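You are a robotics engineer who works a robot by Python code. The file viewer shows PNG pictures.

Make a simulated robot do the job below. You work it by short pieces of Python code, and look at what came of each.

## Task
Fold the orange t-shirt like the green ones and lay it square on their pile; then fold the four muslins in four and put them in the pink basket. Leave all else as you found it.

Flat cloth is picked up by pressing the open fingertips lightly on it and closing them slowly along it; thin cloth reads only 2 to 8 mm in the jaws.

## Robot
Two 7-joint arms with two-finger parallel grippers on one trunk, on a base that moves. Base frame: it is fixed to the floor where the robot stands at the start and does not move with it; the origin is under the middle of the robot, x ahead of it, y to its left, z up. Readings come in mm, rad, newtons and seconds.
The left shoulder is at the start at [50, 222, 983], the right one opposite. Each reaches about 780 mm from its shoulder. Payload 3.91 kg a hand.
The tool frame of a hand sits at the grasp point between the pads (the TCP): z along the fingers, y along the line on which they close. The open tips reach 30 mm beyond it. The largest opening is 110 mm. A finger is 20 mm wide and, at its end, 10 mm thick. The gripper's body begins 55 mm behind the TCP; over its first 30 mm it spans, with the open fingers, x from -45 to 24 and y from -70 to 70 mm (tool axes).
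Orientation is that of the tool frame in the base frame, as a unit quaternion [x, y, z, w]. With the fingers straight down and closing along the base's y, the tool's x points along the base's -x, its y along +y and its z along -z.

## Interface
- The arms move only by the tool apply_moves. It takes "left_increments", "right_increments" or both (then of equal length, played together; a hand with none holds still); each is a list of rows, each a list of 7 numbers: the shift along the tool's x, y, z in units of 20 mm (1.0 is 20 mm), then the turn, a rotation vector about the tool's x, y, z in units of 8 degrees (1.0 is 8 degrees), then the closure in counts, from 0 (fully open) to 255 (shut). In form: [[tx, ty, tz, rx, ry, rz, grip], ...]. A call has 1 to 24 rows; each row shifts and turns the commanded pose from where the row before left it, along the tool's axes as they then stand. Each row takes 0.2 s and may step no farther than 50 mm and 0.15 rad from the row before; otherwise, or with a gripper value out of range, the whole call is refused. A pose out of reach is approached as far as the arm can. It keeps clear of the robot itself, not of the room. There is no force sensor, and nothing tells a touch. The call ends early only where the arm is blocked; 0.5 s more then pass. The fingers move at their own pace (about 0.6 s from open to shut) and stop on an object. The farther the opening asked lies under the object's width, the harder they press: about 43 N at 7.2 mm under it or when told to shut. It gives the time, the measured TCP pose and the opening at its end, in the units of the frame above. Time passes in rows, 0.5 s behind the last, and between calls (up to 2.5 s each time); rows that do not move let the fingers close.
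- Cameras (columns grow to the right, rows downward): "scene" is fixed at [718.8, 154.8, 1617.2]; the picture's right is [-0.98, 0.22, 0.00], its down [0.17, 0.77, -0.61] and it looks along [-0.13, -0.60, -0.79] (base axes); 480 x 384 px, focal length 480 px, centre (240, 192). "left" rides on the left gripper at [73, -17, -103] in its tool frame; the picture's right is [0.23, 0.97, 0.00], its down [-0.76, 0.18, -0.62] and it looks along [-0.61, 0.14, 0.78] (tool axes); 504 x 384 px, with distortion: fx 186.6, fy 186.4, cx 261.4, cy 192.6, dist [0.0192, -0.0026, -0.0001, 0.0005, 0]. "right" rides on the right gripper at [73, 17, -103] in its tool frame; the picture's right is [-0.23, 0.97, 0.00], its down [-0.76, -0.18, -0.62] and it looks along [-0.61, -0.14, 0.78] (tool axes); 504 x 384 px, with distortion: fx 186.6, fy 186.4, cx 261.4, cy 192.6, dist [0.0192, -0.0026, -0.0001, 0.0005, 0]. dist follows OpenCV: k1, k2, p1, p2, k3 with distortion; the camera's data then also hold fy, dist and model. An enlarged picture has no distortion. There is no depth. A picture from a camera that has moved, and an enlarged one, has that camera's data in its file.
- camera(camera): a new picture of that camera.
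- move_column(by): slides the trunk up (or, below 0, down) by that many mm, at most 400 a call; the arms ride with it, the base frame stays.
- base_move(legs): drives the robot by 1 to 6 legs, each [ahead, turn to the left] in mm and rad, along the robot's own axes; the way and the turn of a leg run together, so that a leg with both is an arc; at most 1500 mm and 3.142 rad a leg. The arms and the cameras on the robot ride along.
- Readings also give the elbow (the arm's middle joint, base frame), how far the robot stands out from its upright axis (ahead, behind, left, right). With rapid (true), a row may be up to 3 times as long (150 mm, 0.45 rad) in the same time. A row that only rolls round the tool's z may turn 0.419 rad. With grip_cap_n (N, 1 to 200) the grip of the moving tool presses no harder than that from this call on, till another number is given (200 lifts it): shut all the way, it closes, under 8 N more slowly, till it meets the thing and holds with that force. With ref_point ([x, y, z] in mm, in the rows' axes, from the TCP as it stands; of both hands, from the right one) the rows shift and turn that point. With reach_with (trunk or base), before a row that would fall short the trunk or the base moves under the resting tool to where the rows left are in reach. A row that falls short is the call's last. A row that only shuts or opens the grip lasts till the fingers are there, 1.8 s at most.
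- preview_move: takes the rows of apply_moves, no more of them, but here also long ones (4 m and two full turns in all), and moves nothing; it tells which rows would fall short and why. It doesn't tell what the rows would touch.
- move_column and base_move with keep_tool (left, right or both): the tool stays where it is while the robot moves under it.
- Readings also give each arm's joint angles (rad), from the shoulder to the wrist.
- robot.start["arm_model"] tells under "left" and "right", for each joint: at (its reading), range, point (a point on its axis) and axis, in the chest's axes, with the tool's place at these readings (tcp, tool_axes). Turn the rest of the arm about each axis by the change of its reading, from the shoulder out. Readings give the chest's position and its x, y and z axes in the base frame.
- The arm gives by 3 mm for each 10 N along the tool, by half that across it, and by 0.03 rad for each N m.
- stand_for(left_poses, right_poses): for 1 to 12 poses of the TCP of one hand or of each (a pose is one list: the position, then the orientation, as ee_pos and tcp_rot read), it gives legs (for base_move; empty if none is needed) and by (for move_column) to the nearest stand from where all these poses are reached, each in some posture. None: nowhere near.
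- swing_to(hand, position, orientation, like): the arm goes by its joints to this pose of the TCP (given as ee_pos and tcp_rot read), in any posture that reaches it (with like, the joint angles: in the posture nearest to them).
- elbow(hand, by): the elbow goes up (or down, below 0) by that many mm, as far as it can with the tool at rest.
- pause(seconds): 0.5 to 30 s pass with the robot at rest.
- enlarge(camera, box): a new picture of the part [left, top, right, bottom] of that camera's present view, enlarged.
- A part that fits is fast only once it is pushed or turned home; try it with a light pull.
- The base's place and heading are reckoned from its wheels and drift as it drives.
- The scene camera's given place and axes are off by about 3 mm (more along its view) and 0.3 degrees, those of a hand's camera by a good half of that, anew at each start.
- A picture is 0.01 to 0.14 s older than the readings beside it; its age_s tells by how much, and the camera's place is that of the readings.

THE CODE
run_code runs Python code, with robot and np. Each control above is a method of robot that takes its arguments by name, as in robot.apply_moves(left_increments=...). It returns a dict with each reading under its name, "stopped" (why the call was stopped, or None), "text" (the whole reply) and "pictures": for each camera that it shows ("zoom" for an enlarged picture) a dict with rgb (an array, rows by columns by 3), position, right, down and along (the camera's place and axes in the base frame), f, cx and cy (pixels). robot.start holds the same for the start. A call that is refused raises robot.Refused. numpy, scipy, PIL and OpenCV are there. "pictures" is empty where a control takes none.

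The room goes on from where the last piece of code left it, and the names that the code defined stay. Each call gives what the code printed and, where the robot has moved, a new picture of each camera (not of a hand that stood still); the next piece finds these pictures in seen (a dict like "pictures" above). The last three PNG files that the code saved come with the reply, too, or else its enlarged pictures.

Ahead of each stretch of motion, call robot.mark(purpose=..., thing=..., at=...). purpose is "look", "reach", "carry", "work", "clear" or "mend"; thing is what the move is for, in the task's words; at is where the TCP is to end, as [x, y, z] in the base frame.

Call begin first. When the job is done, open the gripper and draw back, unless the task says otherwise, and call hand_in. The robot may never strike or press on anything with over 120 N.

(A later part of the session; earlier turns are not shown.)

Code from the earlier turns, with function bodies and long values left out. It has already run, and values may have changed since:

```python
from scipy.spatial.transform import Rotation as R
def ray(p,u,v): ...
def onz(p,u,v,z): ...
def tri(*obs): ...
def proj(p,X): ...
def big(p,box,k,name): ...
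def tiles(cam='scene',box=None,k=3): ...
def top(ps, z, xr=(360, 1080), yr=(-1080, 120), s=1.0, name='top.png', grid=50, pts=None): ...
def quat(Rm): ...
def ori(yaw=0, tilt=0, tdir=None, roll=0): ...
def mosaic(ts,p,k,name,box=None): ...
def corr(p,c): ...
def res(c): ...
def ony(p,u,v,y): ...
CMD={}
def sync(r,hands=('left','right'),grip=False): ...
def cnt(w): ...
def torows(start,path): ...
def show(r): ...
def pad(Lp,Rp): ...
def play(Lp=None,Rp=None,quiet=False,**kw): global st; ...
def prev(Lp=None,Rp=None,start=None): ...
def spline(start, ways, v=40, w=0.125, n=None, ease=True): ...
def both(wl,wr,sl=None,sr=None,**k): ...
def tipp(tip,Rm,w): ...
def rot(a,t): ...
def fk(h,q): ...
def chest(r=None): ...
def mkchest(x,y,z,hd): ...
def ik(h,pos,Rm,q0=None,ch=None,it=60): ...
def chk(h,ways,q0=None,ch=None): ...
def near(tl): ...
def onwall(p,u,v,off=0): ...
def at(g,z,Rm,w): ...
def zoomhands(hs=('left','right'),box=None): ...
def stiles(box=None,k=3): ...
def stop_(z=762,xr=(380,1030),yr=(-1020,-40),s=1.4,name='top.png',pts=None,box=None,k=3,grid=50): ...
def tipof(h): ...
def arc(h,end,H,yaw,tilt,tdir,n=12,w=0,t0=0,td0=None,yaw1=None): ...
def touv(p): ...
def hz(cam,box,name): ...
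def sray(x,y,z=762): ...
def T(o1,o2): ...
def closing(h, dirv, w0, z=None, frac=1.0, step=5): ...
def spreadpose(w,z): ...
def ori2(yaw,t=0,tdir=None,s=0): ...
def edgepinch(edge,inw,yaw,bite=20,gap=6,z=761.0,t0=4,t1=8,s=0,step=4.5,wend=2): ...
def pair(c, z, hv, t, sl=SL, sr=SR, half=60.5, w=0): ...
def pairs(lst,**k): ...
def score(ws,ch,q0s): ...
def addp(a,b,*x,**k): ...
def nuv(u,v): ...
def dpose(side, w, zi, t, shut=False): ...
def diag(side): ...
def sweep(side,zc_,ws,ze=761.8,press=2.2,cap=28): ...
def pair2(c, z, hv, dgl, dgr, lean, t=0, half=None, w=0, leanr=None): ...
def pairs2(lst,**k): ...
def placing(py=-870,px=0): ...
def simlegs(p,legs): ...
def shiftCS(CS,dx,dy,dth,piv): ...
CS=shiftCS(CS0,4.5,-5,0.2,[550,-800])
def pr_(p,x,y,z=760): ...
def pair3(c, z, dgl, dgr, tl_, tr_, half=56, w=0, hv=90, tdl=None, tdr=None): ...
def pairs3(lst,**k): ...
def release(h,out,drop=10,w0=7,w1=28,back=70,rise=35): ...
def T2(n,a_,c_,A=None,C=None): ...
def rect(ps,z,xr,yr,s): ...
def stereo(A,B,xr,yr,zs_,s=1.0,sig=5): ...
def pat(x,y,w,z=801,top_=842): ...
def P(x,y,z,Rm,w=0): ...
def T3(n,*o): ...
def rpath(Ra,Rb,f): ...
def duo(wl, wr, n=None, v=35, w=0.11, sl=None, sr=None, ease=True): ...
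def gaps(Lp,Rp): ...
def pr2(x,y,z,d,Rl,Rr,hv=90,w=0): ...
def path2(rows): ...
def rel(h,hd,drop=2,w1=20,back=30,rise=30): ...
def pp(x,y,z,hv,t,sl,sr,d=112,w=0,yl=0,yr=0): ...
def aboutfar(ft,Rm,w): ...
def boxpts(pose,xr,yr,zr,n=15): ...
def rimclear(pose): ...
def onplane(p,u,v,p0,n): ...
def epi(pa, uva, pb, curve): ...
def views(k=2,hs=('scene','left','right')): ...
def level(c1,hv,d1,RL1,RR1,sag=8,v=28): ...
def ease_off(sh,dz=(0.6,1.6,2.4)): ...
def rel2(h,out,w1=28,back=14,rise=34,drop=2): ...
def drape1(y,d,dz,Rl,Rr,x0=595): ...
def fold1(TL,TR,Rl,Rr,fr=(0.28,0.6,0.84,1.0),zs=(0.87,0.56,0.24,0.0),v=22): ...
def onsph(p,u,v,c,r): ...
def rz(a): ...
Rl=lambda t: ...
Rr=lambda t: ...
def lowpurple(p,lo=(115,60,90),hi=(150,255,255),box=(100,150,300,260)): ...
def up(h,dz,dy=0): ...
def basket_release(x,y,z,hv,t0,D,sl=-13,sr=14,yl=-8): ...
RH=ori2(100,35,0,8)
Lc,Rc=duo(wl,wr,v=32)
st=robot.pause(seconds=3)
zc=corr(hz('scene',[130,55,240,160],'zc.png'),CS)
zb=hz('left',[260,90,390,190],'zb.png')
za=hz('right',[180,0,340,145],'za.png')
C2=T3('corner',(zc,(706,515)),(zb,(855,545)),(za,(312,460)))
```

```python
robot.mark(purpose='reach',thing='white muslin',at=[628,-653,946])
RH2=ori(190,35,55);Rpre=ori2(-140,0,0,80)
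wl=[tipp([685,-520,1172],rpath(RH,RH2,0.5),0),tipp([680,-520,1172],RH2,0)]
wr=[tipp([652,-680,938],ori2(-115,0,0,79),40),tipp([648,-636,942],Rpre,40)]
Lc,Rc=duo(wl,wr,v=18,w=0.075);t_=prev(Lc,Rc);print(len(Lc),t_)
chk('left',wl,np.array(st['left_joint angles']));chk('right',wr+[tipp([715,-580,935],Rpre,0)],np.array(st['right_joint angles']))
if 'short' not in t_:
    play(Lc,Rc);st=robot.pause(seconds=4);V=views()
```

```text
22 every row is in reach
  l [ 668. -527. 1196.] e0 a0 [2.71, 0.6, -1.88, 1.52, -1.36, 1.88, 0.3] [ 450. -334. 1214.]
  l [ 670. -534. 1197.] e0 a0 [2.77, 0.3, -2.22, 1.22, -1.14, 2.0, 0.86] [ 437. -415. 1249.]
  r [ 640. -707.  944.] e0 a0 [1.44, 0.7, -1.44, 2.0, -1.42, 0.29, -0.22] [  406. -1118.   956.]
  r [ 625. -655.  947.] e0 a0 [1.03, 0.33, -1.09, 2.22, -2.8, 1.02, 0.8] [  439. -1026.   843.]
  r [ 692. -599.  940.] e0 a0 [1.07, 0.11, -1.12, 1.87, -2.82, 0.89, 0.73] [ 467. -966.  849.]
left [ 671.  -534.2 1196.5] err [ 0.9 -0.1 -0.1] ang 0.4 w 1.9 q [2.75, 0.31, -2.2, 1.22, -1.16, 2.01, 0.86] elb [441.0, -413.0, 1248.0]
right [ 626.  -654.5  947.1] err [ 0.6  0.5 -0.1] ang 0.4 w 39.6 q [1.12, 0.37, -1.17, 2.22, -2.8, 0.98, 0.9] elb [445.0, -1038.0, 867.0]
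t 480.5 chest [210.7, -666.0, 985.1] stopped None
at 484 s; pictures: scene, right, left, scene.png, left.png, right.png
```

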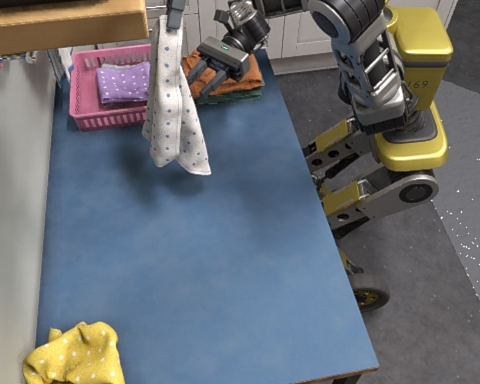

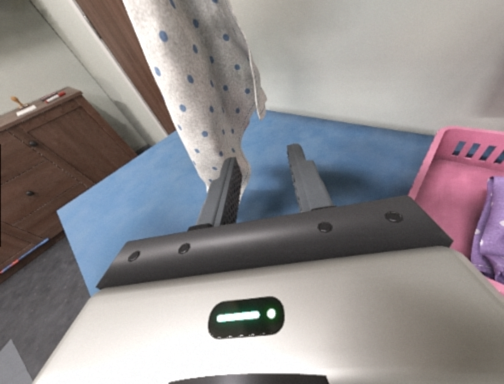

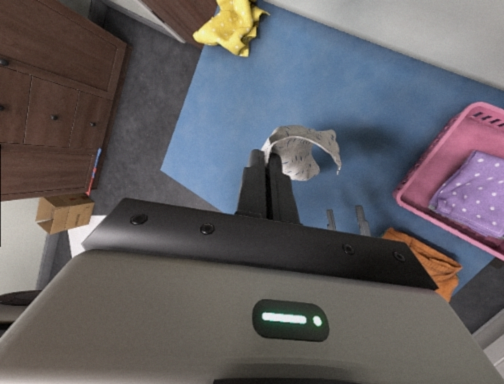

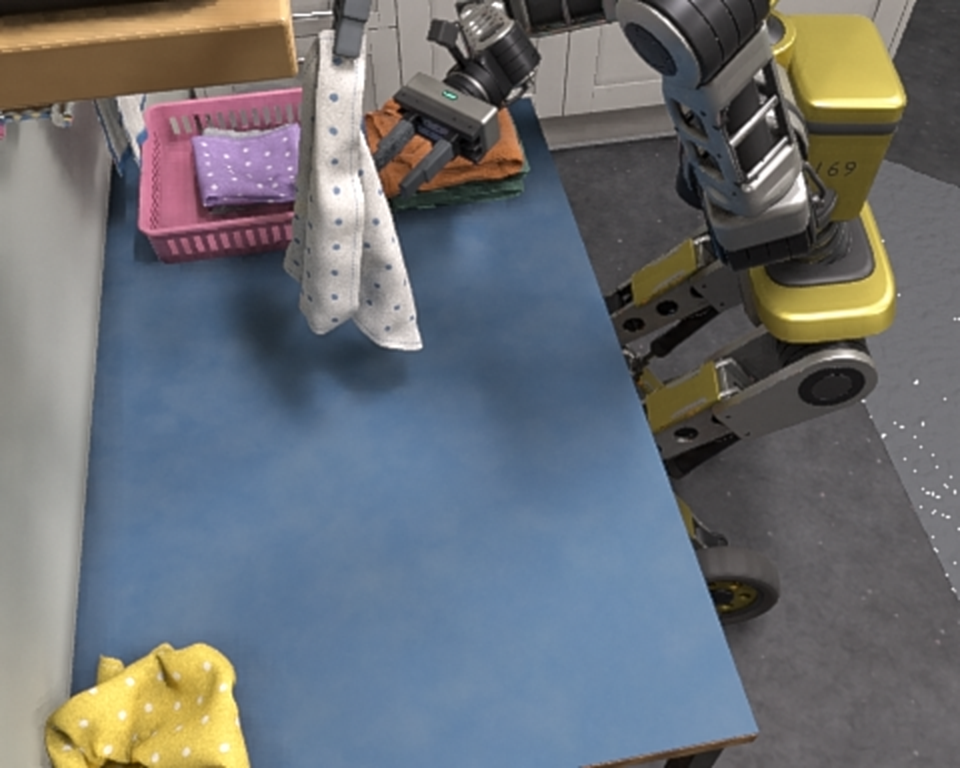

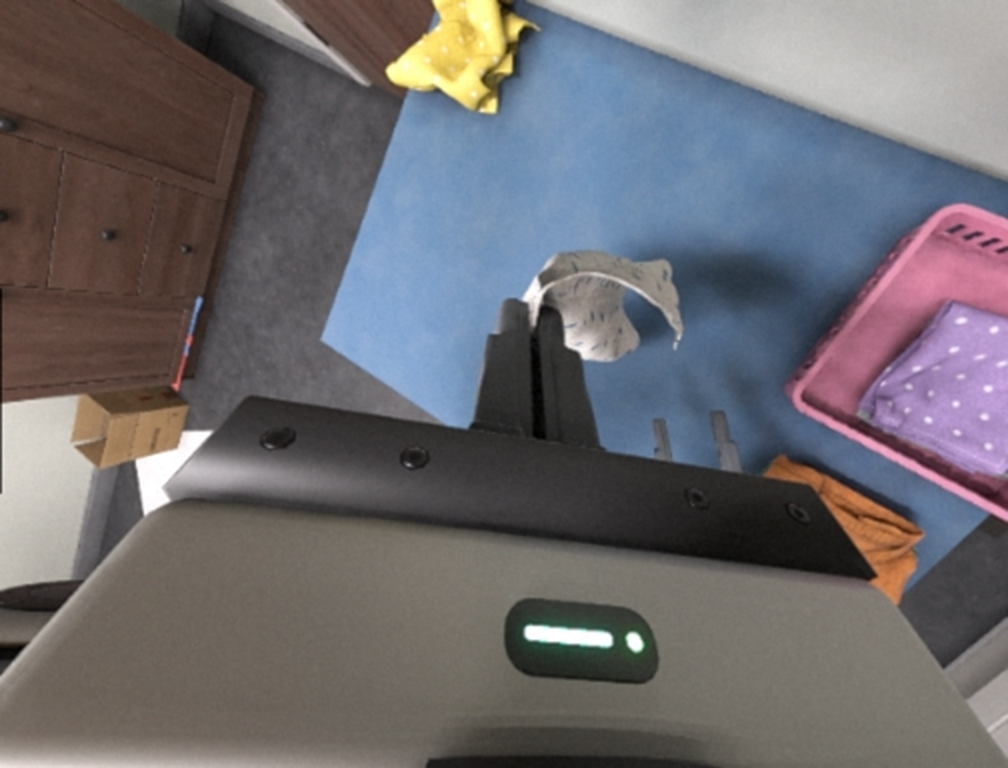

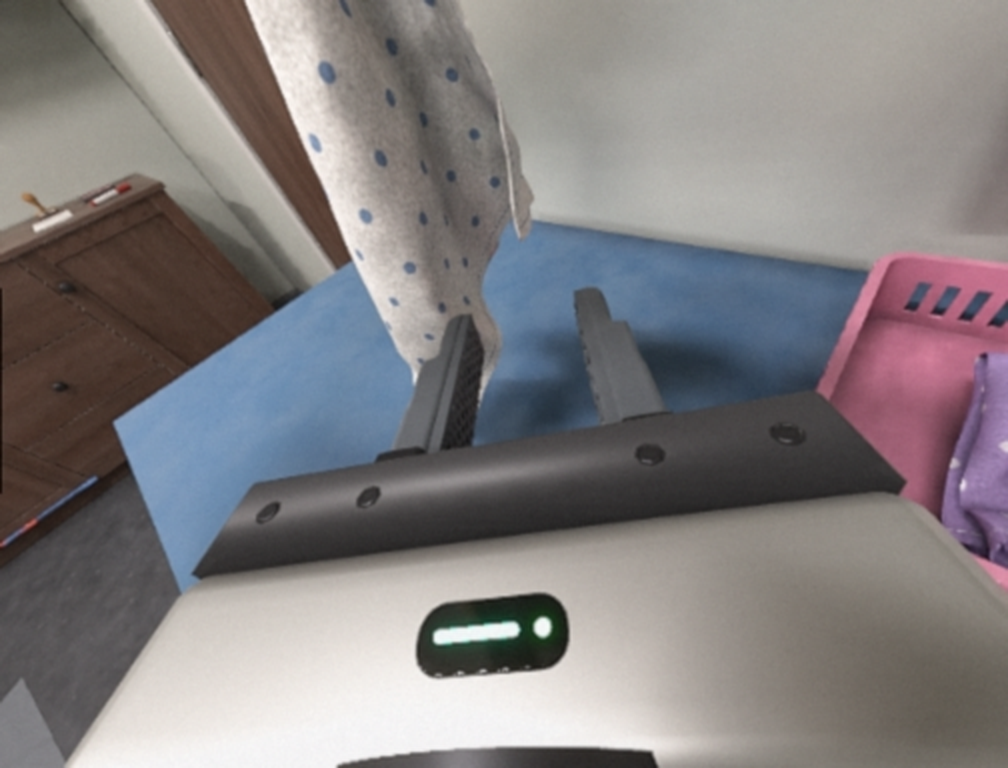

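```python
zb=hz('left',[265,110,375,195],'zb.png')
za=hz('right',[200,35,320,135],'za.png')
```

```text
at 484 s; pictures: zb.png, za.png
```

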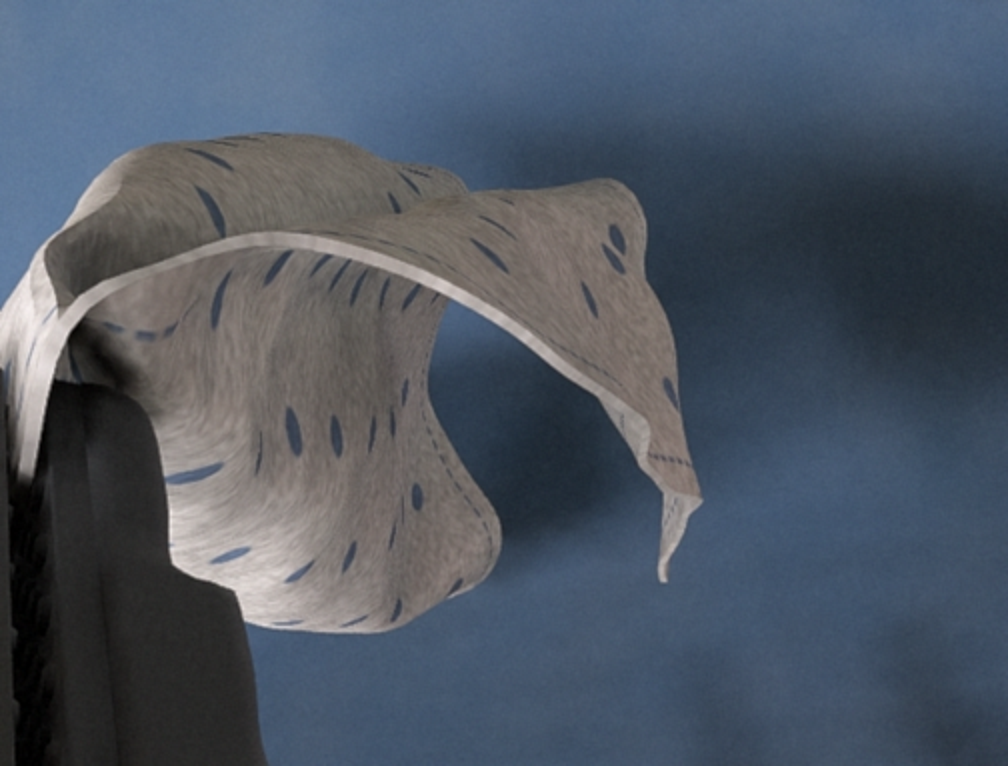

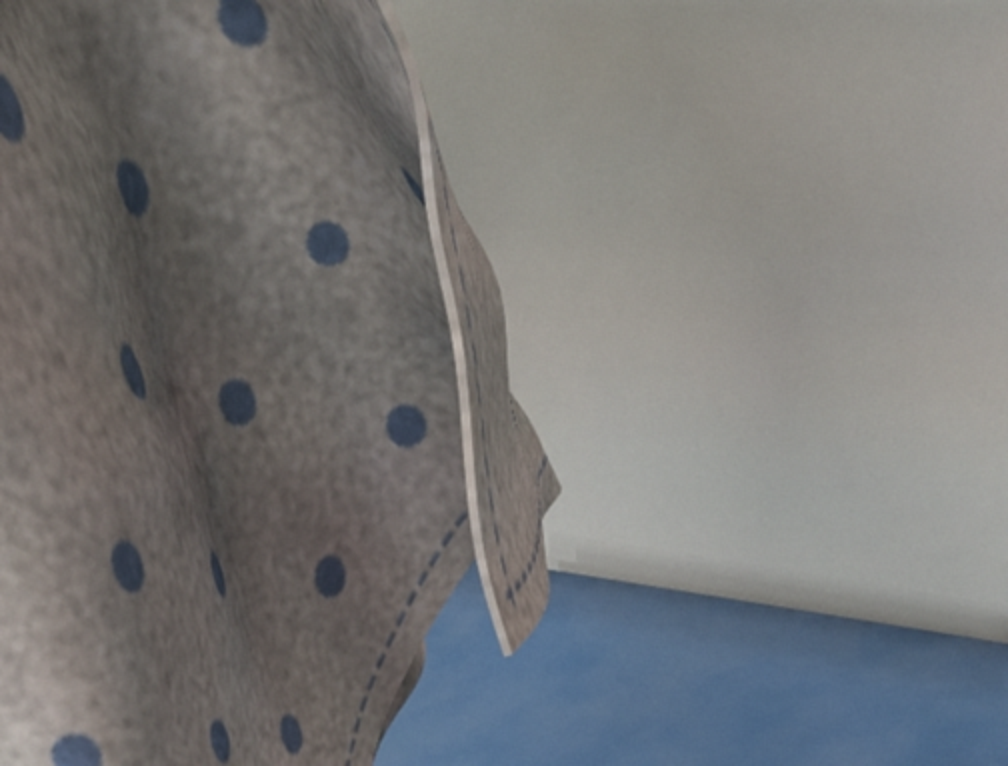

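```python
C2=T3('corner',(zb,(663,583)),(za,(507,655)))
T3('low kink',(zb,(703,500)),(za,(560,488)))
hemR=[(507,655),(480,560),(468,480),(460,350),(435,220),(420,110),(385,10)]
for uv in [(660,540),(663,492),(645,468),(620,425),(600,395)]:
    X,e,q=epi(zb,uv,za,hemR);print('hem',uv,np.round(X,1),round(e,1),np.round(q))
lowR=[(507,655),(545,610),(548,570),(543,520),(560,488)]
for uv in [(672,550),(690,512)]:
    X,e,q=epi(zb,uv,za,lowR);print('low',uv,np.round(X,1),round(e,1),np.round(q))
print(np.linalg.norm(C2-tipof('left')),tipof('right'))
```

```text
corner [ 697.9 -596.   943.5] [0.4, 0.4]
low kink [ 715.9 -593.6  956.2] [1.3, 1.3]
hem (660, 540) [ 704.6 -589.7  956.6] 0.0 [475. 528.]
hem (663, 492) [ 712.5 -584.8  966.8] 0.0 [464. 415.]
hem (645, 468) [ 715.4 -580.   957.7] 0.0 [468. 474.]
hem (620, 425) [ 721.8 -572.2  935.5] 0.0 [491. 598.]
hem (600, 395) [ 726.9 -566.3  922. ] 0.8 [507. 655.]
low (672, 550) [ 704.2 -593.9  942.3] 0.0 [522. 637.]
low (690, 512) [ 712.3 -592.7  945. ] 0.0 [547. 586.]
241.47824200370317 [ 648. -636.  942.]
at 484 s; pictures: none, as the robot has not moved
```

```python
Rg=ori2(-143,0,0,82);tg=np.array([718,-583,954.])
Rp=spline(CMD['right'],[tipp(tg-Rg[:,2]*42,Rg,34),tipp(tg,Rg,26)],v=22)
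t_=prev(None,Rp);print(len(Rp),t_)
if 'short' not in t_:
    play(None,Rp)
    zb=hz('left',[265,110,395,210],'zb.png')
    za=hz('right',[190,80,340,200],'za.png')
```

```text
6 right hand would fall short: row 4, 6 (row 4: joint 5 at its end (1 is at the shoulder); short by 16.0 mm and 0.0 rad; another posture of the arm reaches the last pose; with reach_with the robot looks for a place from which the rows are in reach)
at 484 s; pictures: scene
```

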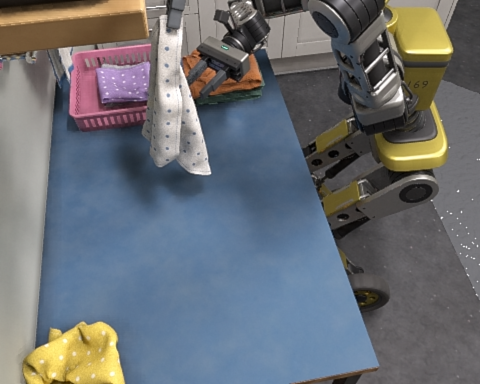

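```python
for yaw,s,t in [(-140,74,0),(-138,76,0),(-136,78,0),(-140,70,0)]:
    Rg=ori2(yaw,t,0,s)
    Rp=spline(CMD['right'],[tipp(tg-Rg[:,2]*42,Rg,34),tipp(tg,Rg,26)],v=22)
    print(yaw,s,prev(None,Rp)[:90]);chk('right',[Rp[-1]],np.array(st['right_joint angles']))
```

```text
-140 74 every row is in reach
  r [ 696. -602.  962.] e0 a0 [1.34, 0.16, -1.24, 1.84, -2.61, 0.92, 0.86] [ 489. -984.  922.]
-138 76 every row is in reach
  r [ 696. -602.  961.] e0 a0 [1.29, 0.17, -1.21, 1.84, -2.62, 0.87, 0.81] [ 485. -986.  908.]
-136 78 every row is in reach
  r [ 697. -603.  960.] e0 a0 [1.24, 0.18, -1.18, 1.84, -2.62, 0.81, 0.74] [ 480. -988.  895.]
-140 70 every row is in reach
  r [ 696. -601.  964.] e0 a0 [1.41, 0.15, -1.27, 1.81, -2.5, 0.95, 0.86] [ 493. -984.  944.]
at 484 s; pictures: scene
```

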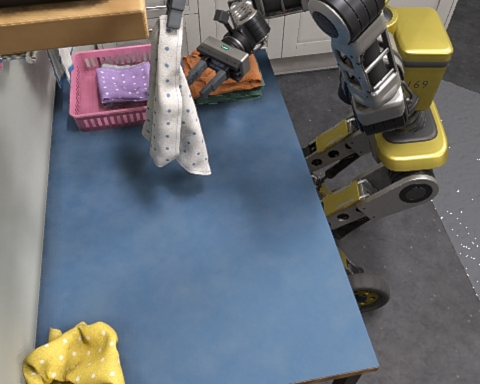

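```python
Rg=ori2(-140,0,0,76);tg=np.array([717,-582,953.])
Rp=spline(CMD['right'],[tipp(tg-Rg[:,2]*42,Rg,34),tipp(tg,Rg,26)],v=22)
t_=prev(None,Rp);print(len(Rp),t_)
if 'short' not in t_:
    play(None,Rp)
    zb=hz('left',[265,110,395,210],'zb.png')
    za=hz('right',[190,80,340,200],'za.png')
```

```text
6 every row is in reach
left [ 671.2 -534.  1196.5] err [ 1.1  0.1 -0.1] ang 0.4 w 1.9 q [2.75, 0.31, -2.19, 1.22, -1.16, 2.01, 0.86] elb [441.0, -413.0, 1248.0]
right [ 694.8 -599.1  958.7] err [ 0.1  1.6 -1.6] ang 0.3 w 25.9 q [1.25, 0.13, -1.18, 1.84, -2.68, 0.93, 0.8] elb [484.1, -976.0, 897.0]
t 486.3 chest [210.9, -665.9, 985.0] stopped None
at 487 s; pictures: scene, right, zb.png, za.png
```

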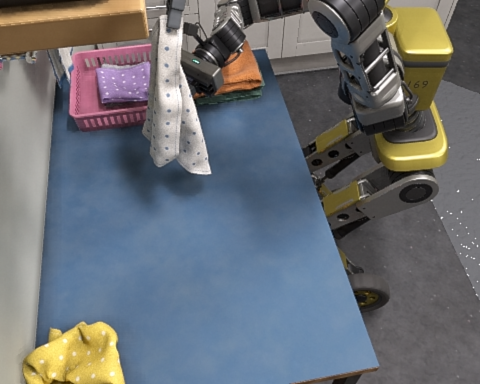

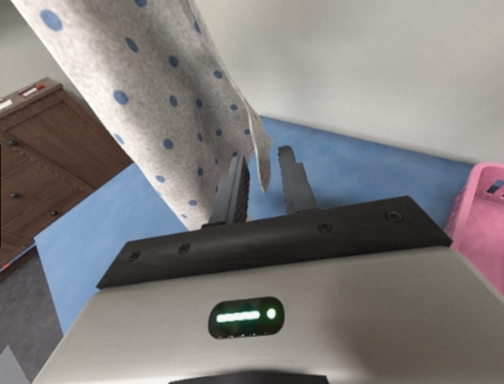

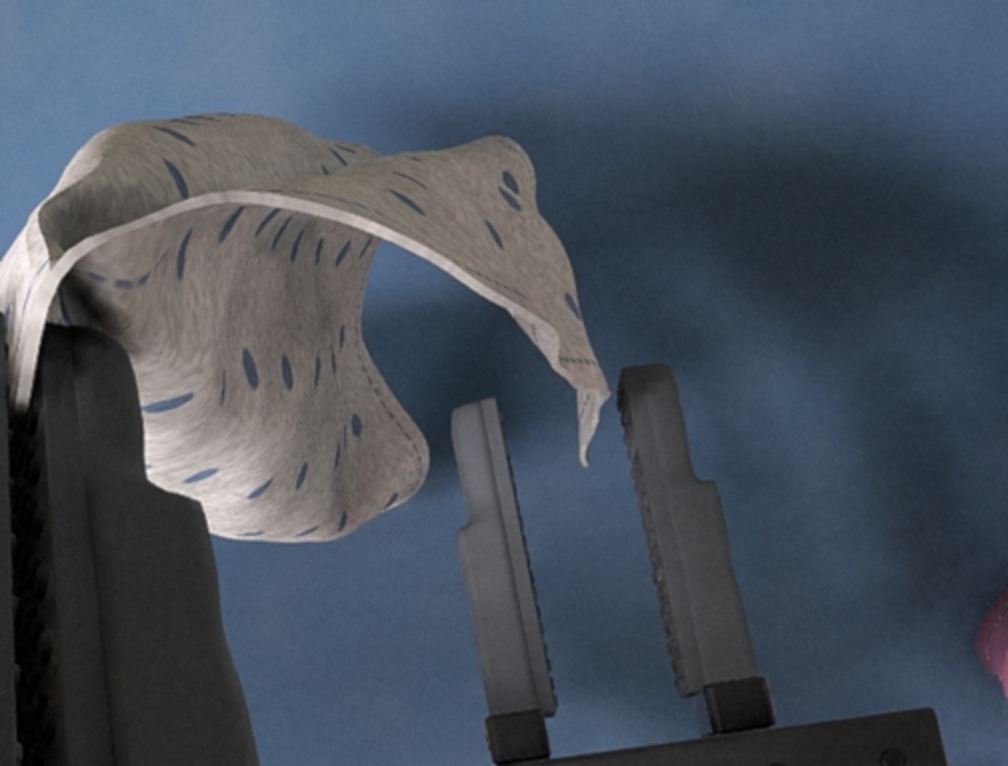

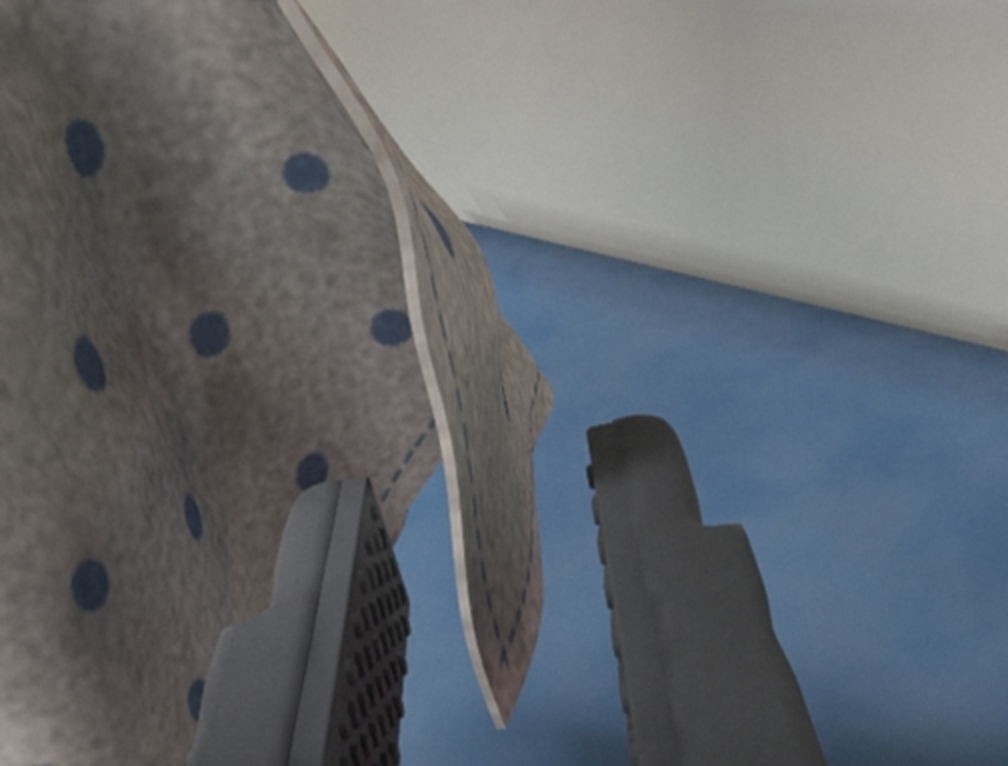

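```python
C2=T3('corner',(zb,(586,467)),(za,(501,728)))
def intool(h,p):
    Rm=R.from_quat(st[h+'_tcp_rot']).as_matrix();return np.round(Rm.T@(np.array(p)-np.array(st[h+'_ee_pos'])),1)
print(intool('right',C2))
za_prev=za
```

```text
corner [ 702.6 -594.9  937.5] [3.8, 3.8]
[-18.4   1.8  13.6]
at 487 s; pictures: none, as the robot has not moved
```

```python
tg2=tg+Rg@np.array([-4,2,6.])
play(None,[tipp(tg+Rg@np.array([-2,1,4.]),Rg,20),tipp(tg2,Rg,10),tipp(tg2,Rg,0),tipp(tg2,Rg,0)])
zoomhands()
Rl=lambda t: ori2(90,t,0,8)
Rr=lambda t: ori2(-88,t,0,13)
Lc,Rc=level([650,-550,1085],90,256,Rl(35),Rr(33))
print(len(Lc),gaps(Lc,Rc),prev(Lc,Rc))
```

```text
left [ 671.2 -534.1 1196.5] err [ 1.1 -0.  -0.1] ang 0.5 w 1.9 q [2.75, 0.3, -2.19, 1.22, -1.16, 2.01, 0.86] elb [441.0, -413.0, 1247.0]
right [ 700.1 -598.3  954.1] err [ 0.4  0.8 -0.8] ang 0.3 w 1.9 q [1.25, 0.14, -1.2, 1.82, -2.68, 0.9, 0.81] elb [485.0, -977.0, 898.0]
t 488.6 chest [210.9, -665.9, 983.8] stopped None
17 [236, 235, 235, 235, 236, 236, 237, 238, 239, 240, 242, 245, 246, 248, 251, 254, 256] every row is in reach
at 489 s; pictures: scene, right, hands.png
```

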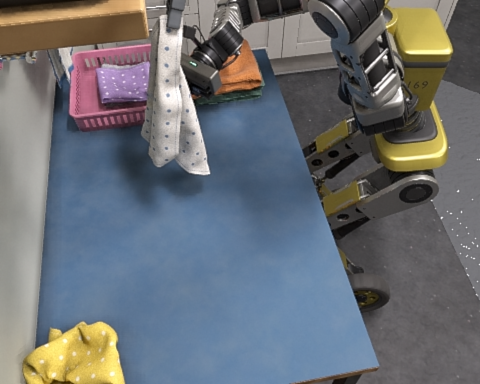

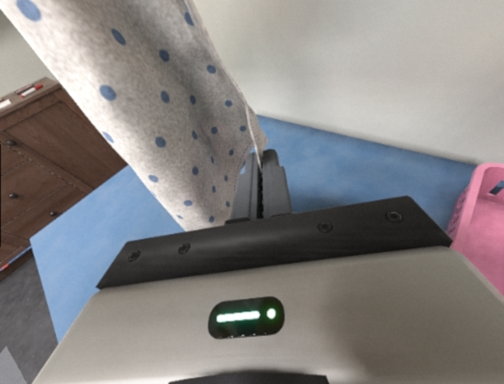

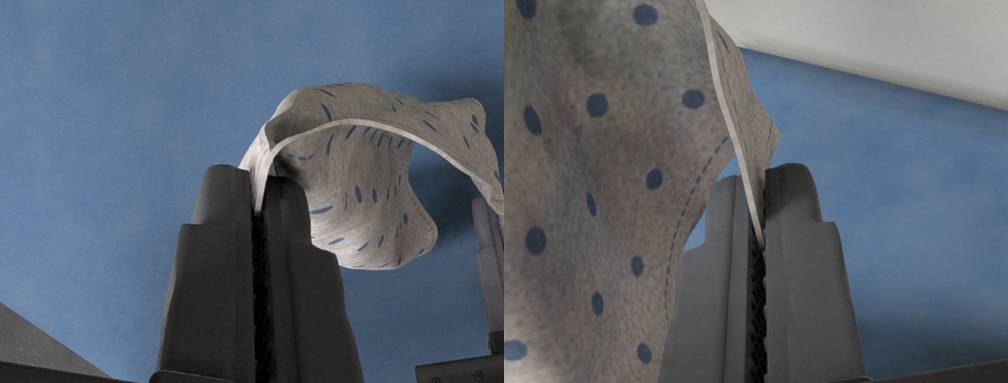

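```python
robot.mark(purpose='work',thing='white muslin',at=[635,-550,1110])
Lc,Rc=level([650,-550,1085],90,251,Rl(35),Rr(33))
t_=prev(Lc,Rc);print(len(Lc),t_)
if 'short' not in t_:
    play(Lc,Rc);st=robot.pause(seconds=2);V=views()
```

```text
17 every row is in reach
left [ 633.9 -420.6 1109.6] err [ 0.9 -0.3  0.3] ang 0.4 w 1.9 q [2.66, 1.26, -1.73, 1.95, -1.32, 1.78, -0.69] elb [420.0, -200.0, 1078.0]
right [ 634.4 -680.8 1109.3] err [ 0.1  1.4 -0.3] ang 0.3 w 1.9 q [2.07, 0.12, -1.18, 1.47, -1.55, 1.63, -0.46] elb [460.0, -967.0, 1132.0]
t 492.8 chest [210.9, -665.9, 983.4] stopped None
at 495 s; pictures: scene, right, left, scene.png, left.png, right.png
```

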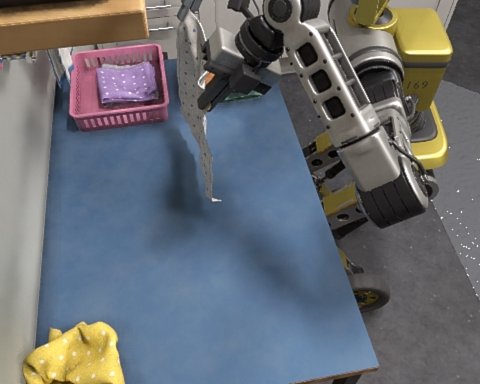

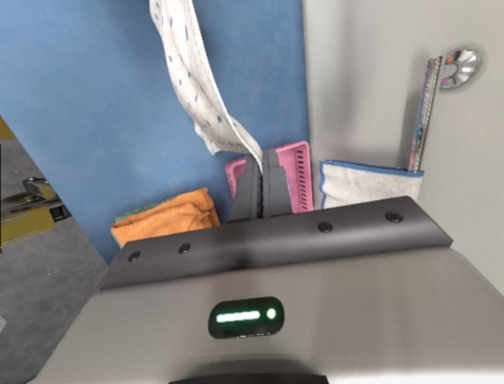

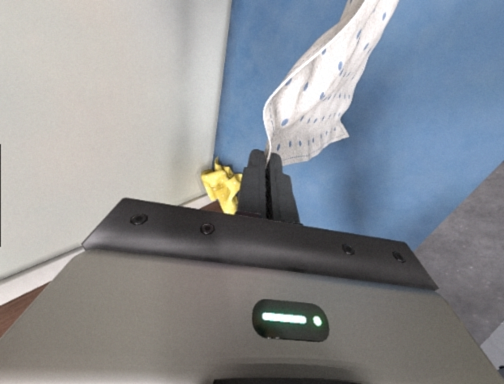

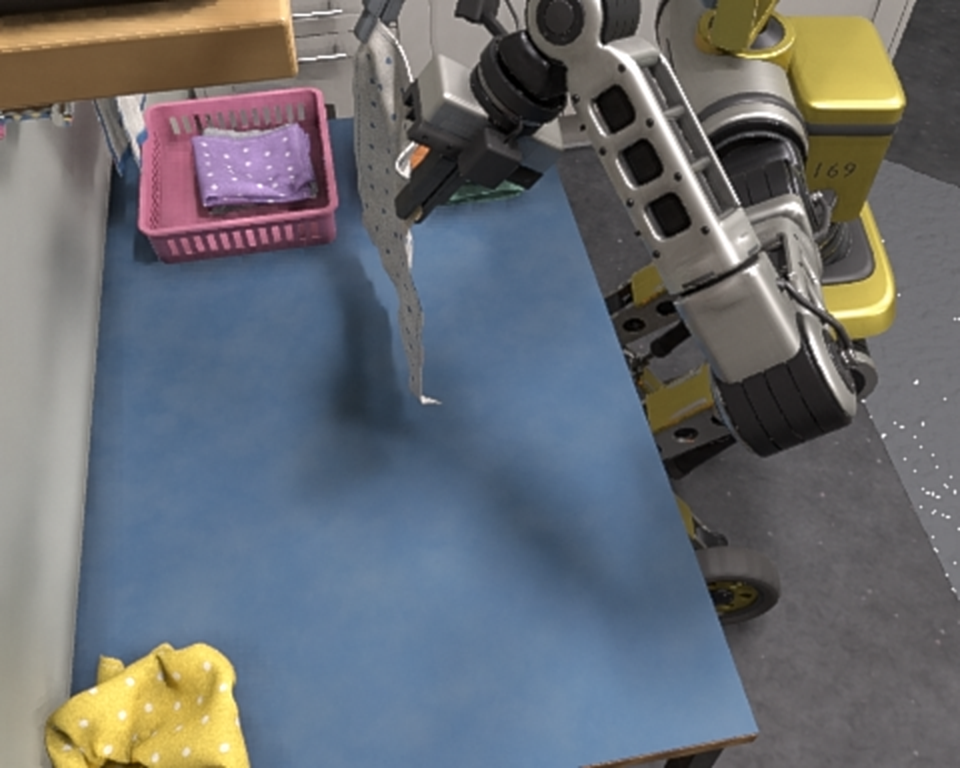

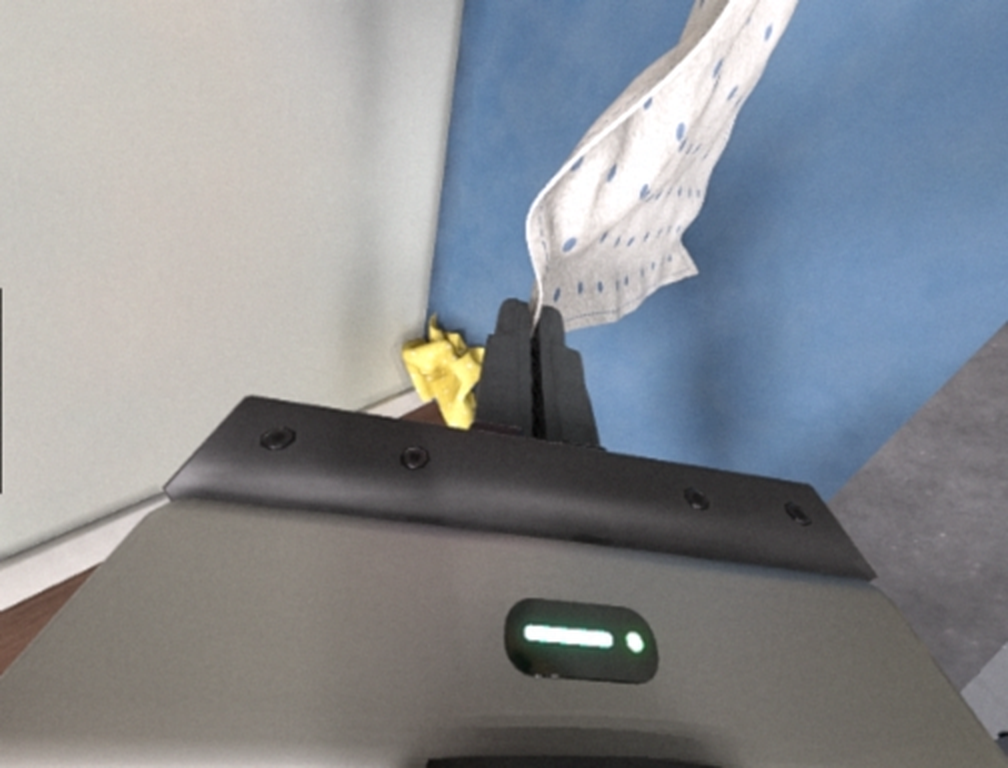

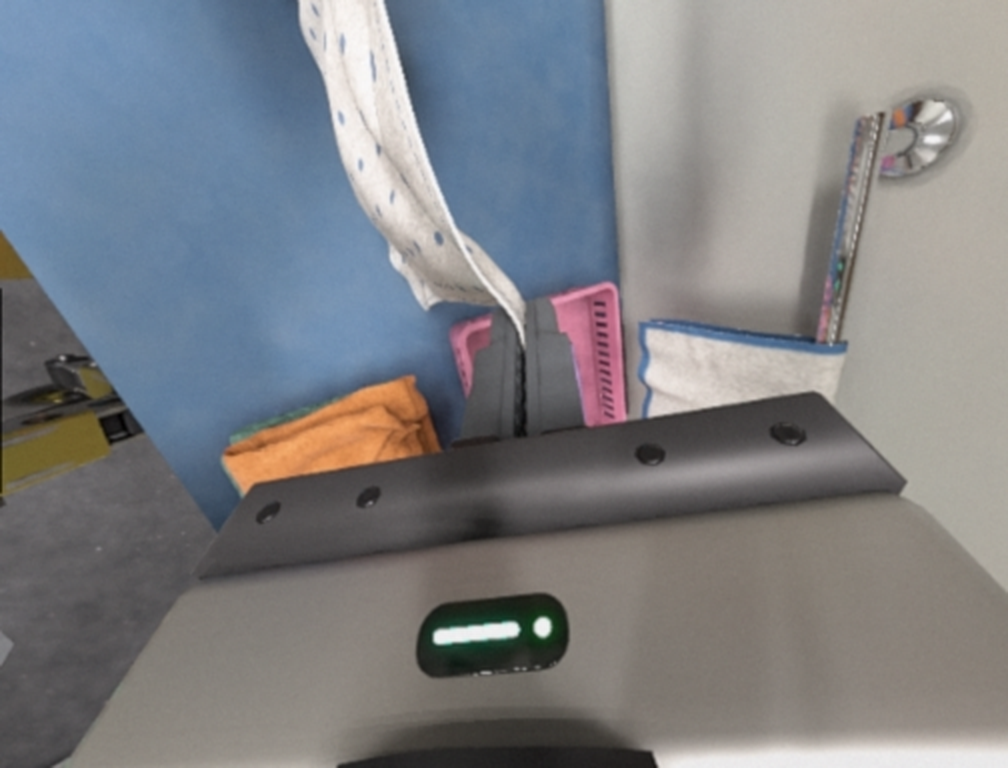

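```python
zc=corr(hz('scene',[160,70,260,215],'zc.png'),CS)
za=hz('right',[140,60,280,175],'za.png')
T3('BL',(V['scene'],(441,403)),(V['left'],(697,274)))
print(onsph(V['right'],428,309,tipof('right'),264))
print(onsph(V['right'],392,262,tipof('right'),272))
```

```text
BL [ 629.1 -431.4  816.5] [3.5, 3.5]
([array([ 558.4, -611.5, 1324.2]), array([ 677.8, -708.4,  824.5])], 37.0)
([array([ 561.5, -625.1, 1337.2]), array([ 659.8, -656.9,  813.8])], 53.2)
at 495 s; pictures: zc.png, za.png
```

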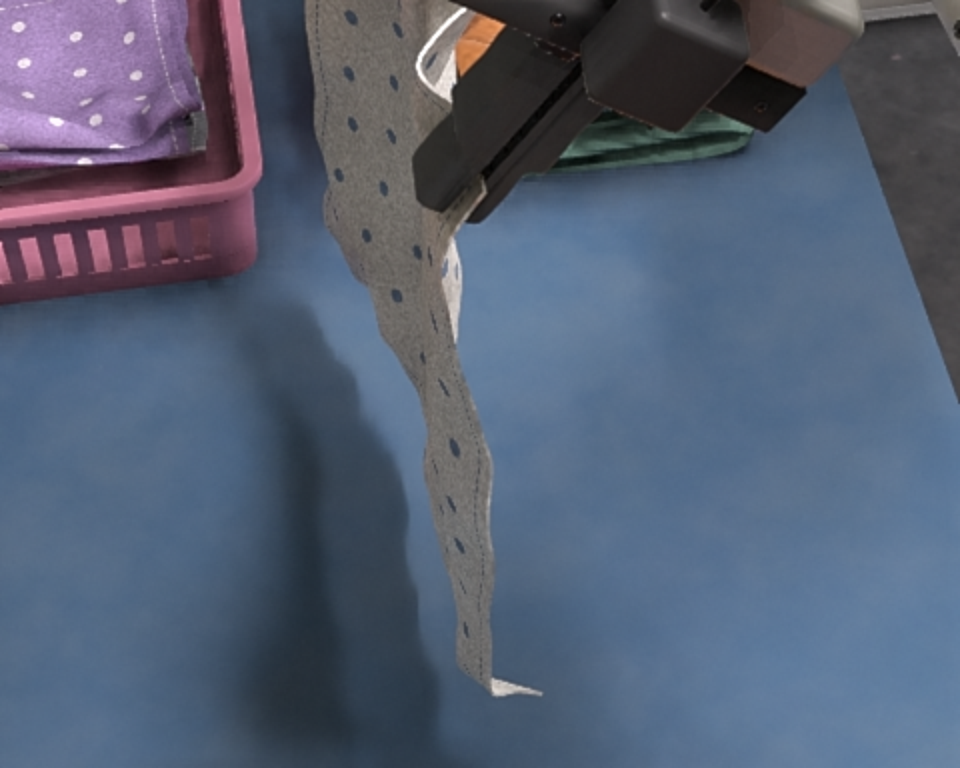

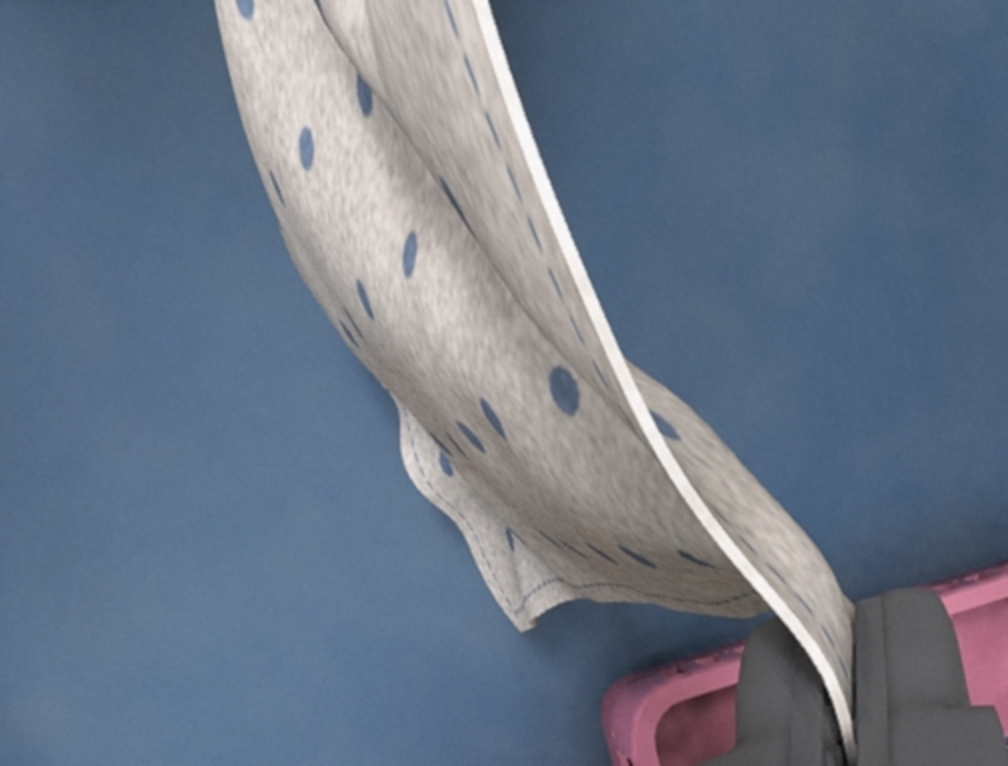

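```python
def drape2(y,d,dz,Rl,Rr,x0=590):
    ks=[pr2(x0,y,1052+dz,d,Rl(35),Rr(33)),pr2(x0+52,y,1020+dz,d,Rl(32),Rr(31)),pr2(x0+120,y,972+dz,d,Rl(29),Rr(30)),pr2(x0+178,y,928+dz/2,d,Rl(26),Rr(30)),pr2(x0+212,y,914+dz/2,d,Rl(25),Rr(30))]
    return duo([k[0] for k in ks],[k[1] for k in ks],v=24)
Lc,Rc=drape2(-546,257,-4,Rl,Rr)
t_=prev(Lc,Rc);print(len(Lc),t_)
if 'short' not in t_:
    robot.mark(purpose='work',thing='white muslin',at=[788,-546,938])
    play(Lc,Rc);V=views()
```

```text
15 every row is in reach
left [ 789.8 -414.9  938.1] err [ 0.4 -1.6 -0.8] ang 0.2 w 1.9 q [2.17, 1.16, -1.93, 1.65, -1.49, 1.32, -0.92] elb [478.0, -225.0, 1054.0]
right [ 788.3 -680.1  936. ] err [ 0.7  1.1 -1.4] ang 0.4 w 1.9 q [1.73, -0.03, -1.4, 1.05, -1.76, 1.28, -0.77] elb [504.0, -928.0, 1034.0]
t 498.4 chest [210.8, -665.9, 984.0] stopped None
at 499 s; pictures: scene, right, left, scene.png, left.png, right.png
```

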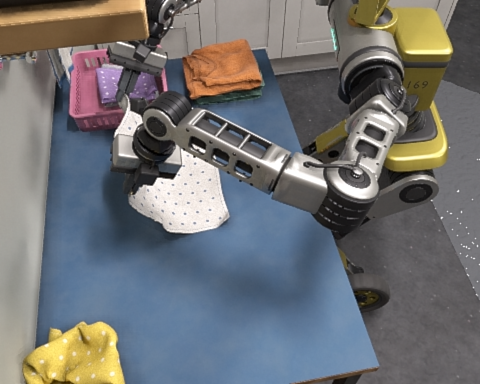

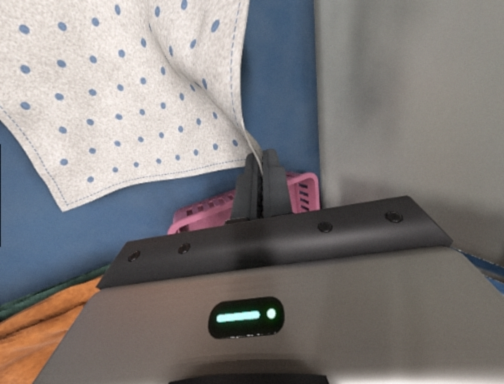

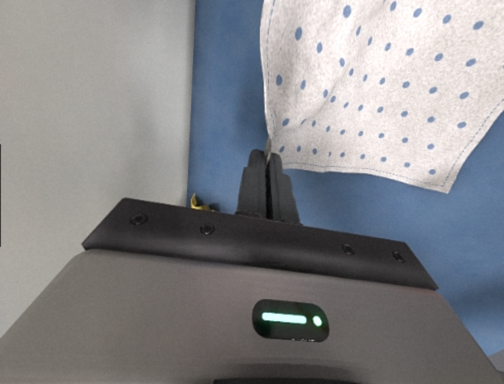

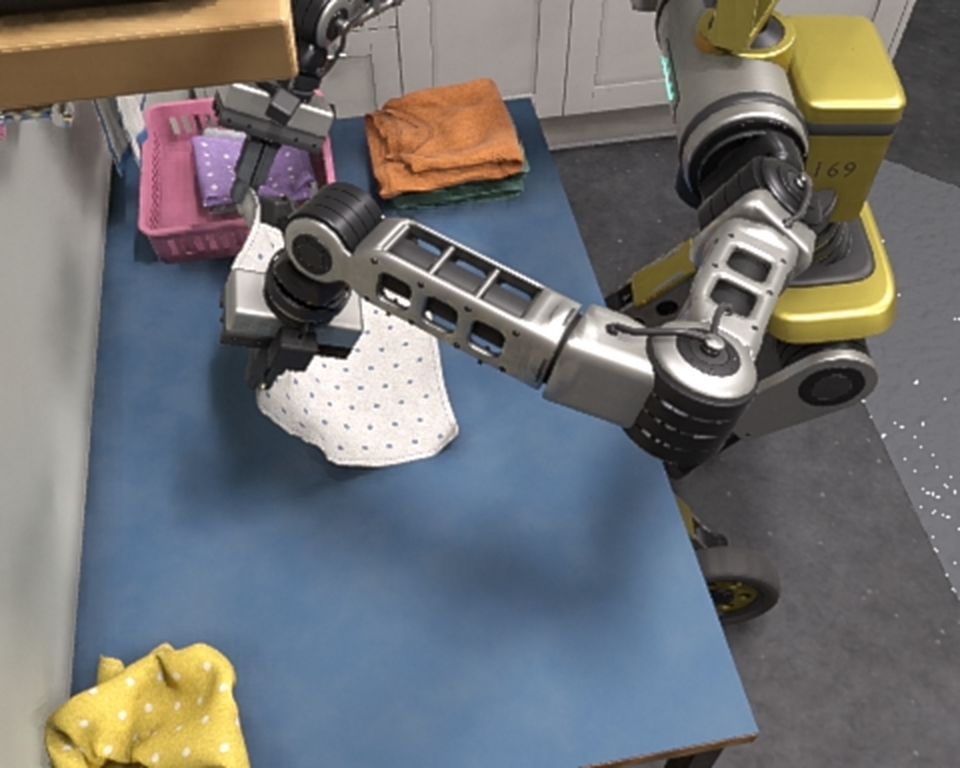

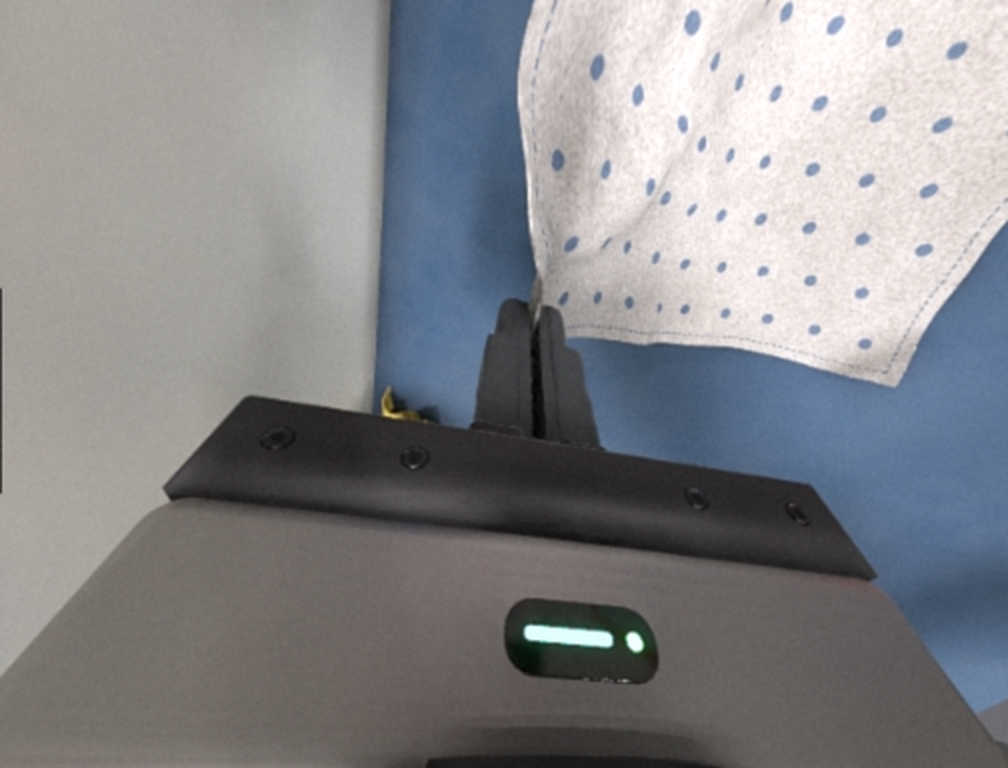

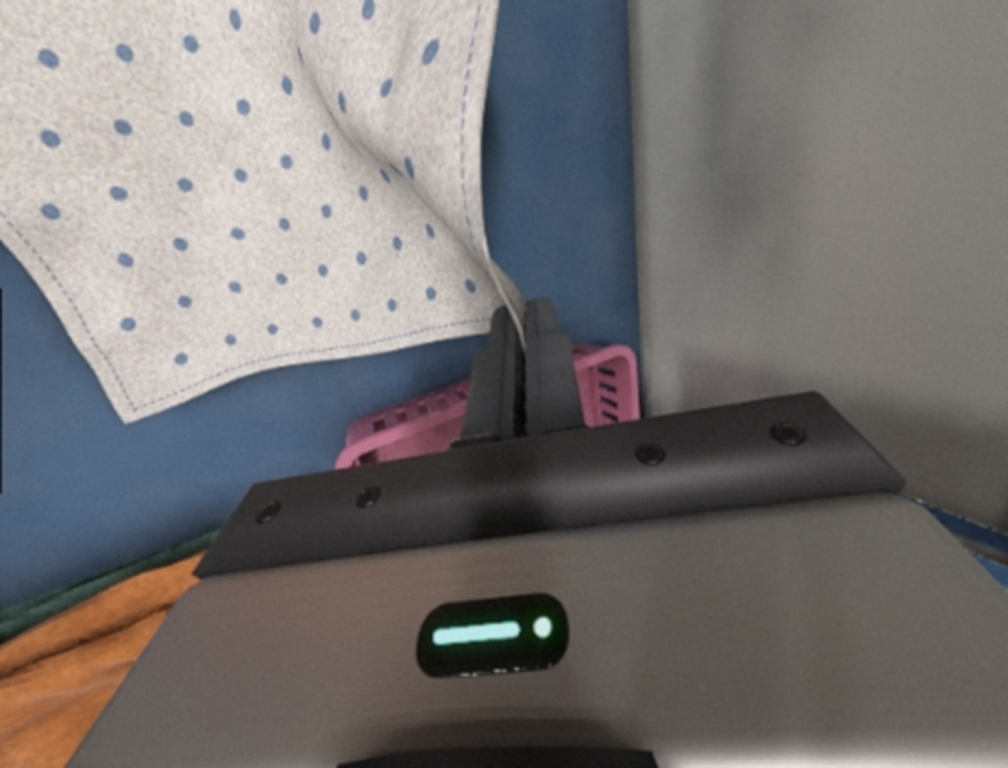

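```python
T3('BL',(V['scene'],(459,431)),(V['left'],(897,387)))
print('BL',onz(V['left'],897/2,387/2,762),onz(V['left'],897/2,387/2,775),[np.round(onz(V['left'],u/2,v/2,762)) for u,v in [(830,375),(740,349),(930,325),(1005,230)]])
print('BR',onz(V['right'],125/2,423/2,762),onz(V['right'],125/2,423/2,772),[np.round(onz(V['right'],u/2,v/2,762)) for u,v in [(190,398),(260,370),(70,335),(0,240)]])
top([V['left'],V['right']],762,xr=(570,800),yr=(-740,-380),s=2.8,name='top.png',grid=20);zoomhands()
```

```text
BL [ 617.9 -413.6  787.7] [0.2, 0.2]
BL [ 604.3 -407.7  762. ] [ 611.3 -410.6  775. ] [array([ 638., -402.,  762.]), array([ 693., -399.,  762.]), array([ 612., -446.,  762.]), array([ 614., -497.,  762.])]
BR [ 608.3 -701.3  762. ] [ 613.1 -698.8  772. ] [array([ 641., -698.,  762.]), array([ 681., -694.,  762.]), array([ 613., -648.,  762.]), array([ 613., -601.,  762.])]
at 499 s; pictures: top.png, hands.png
```

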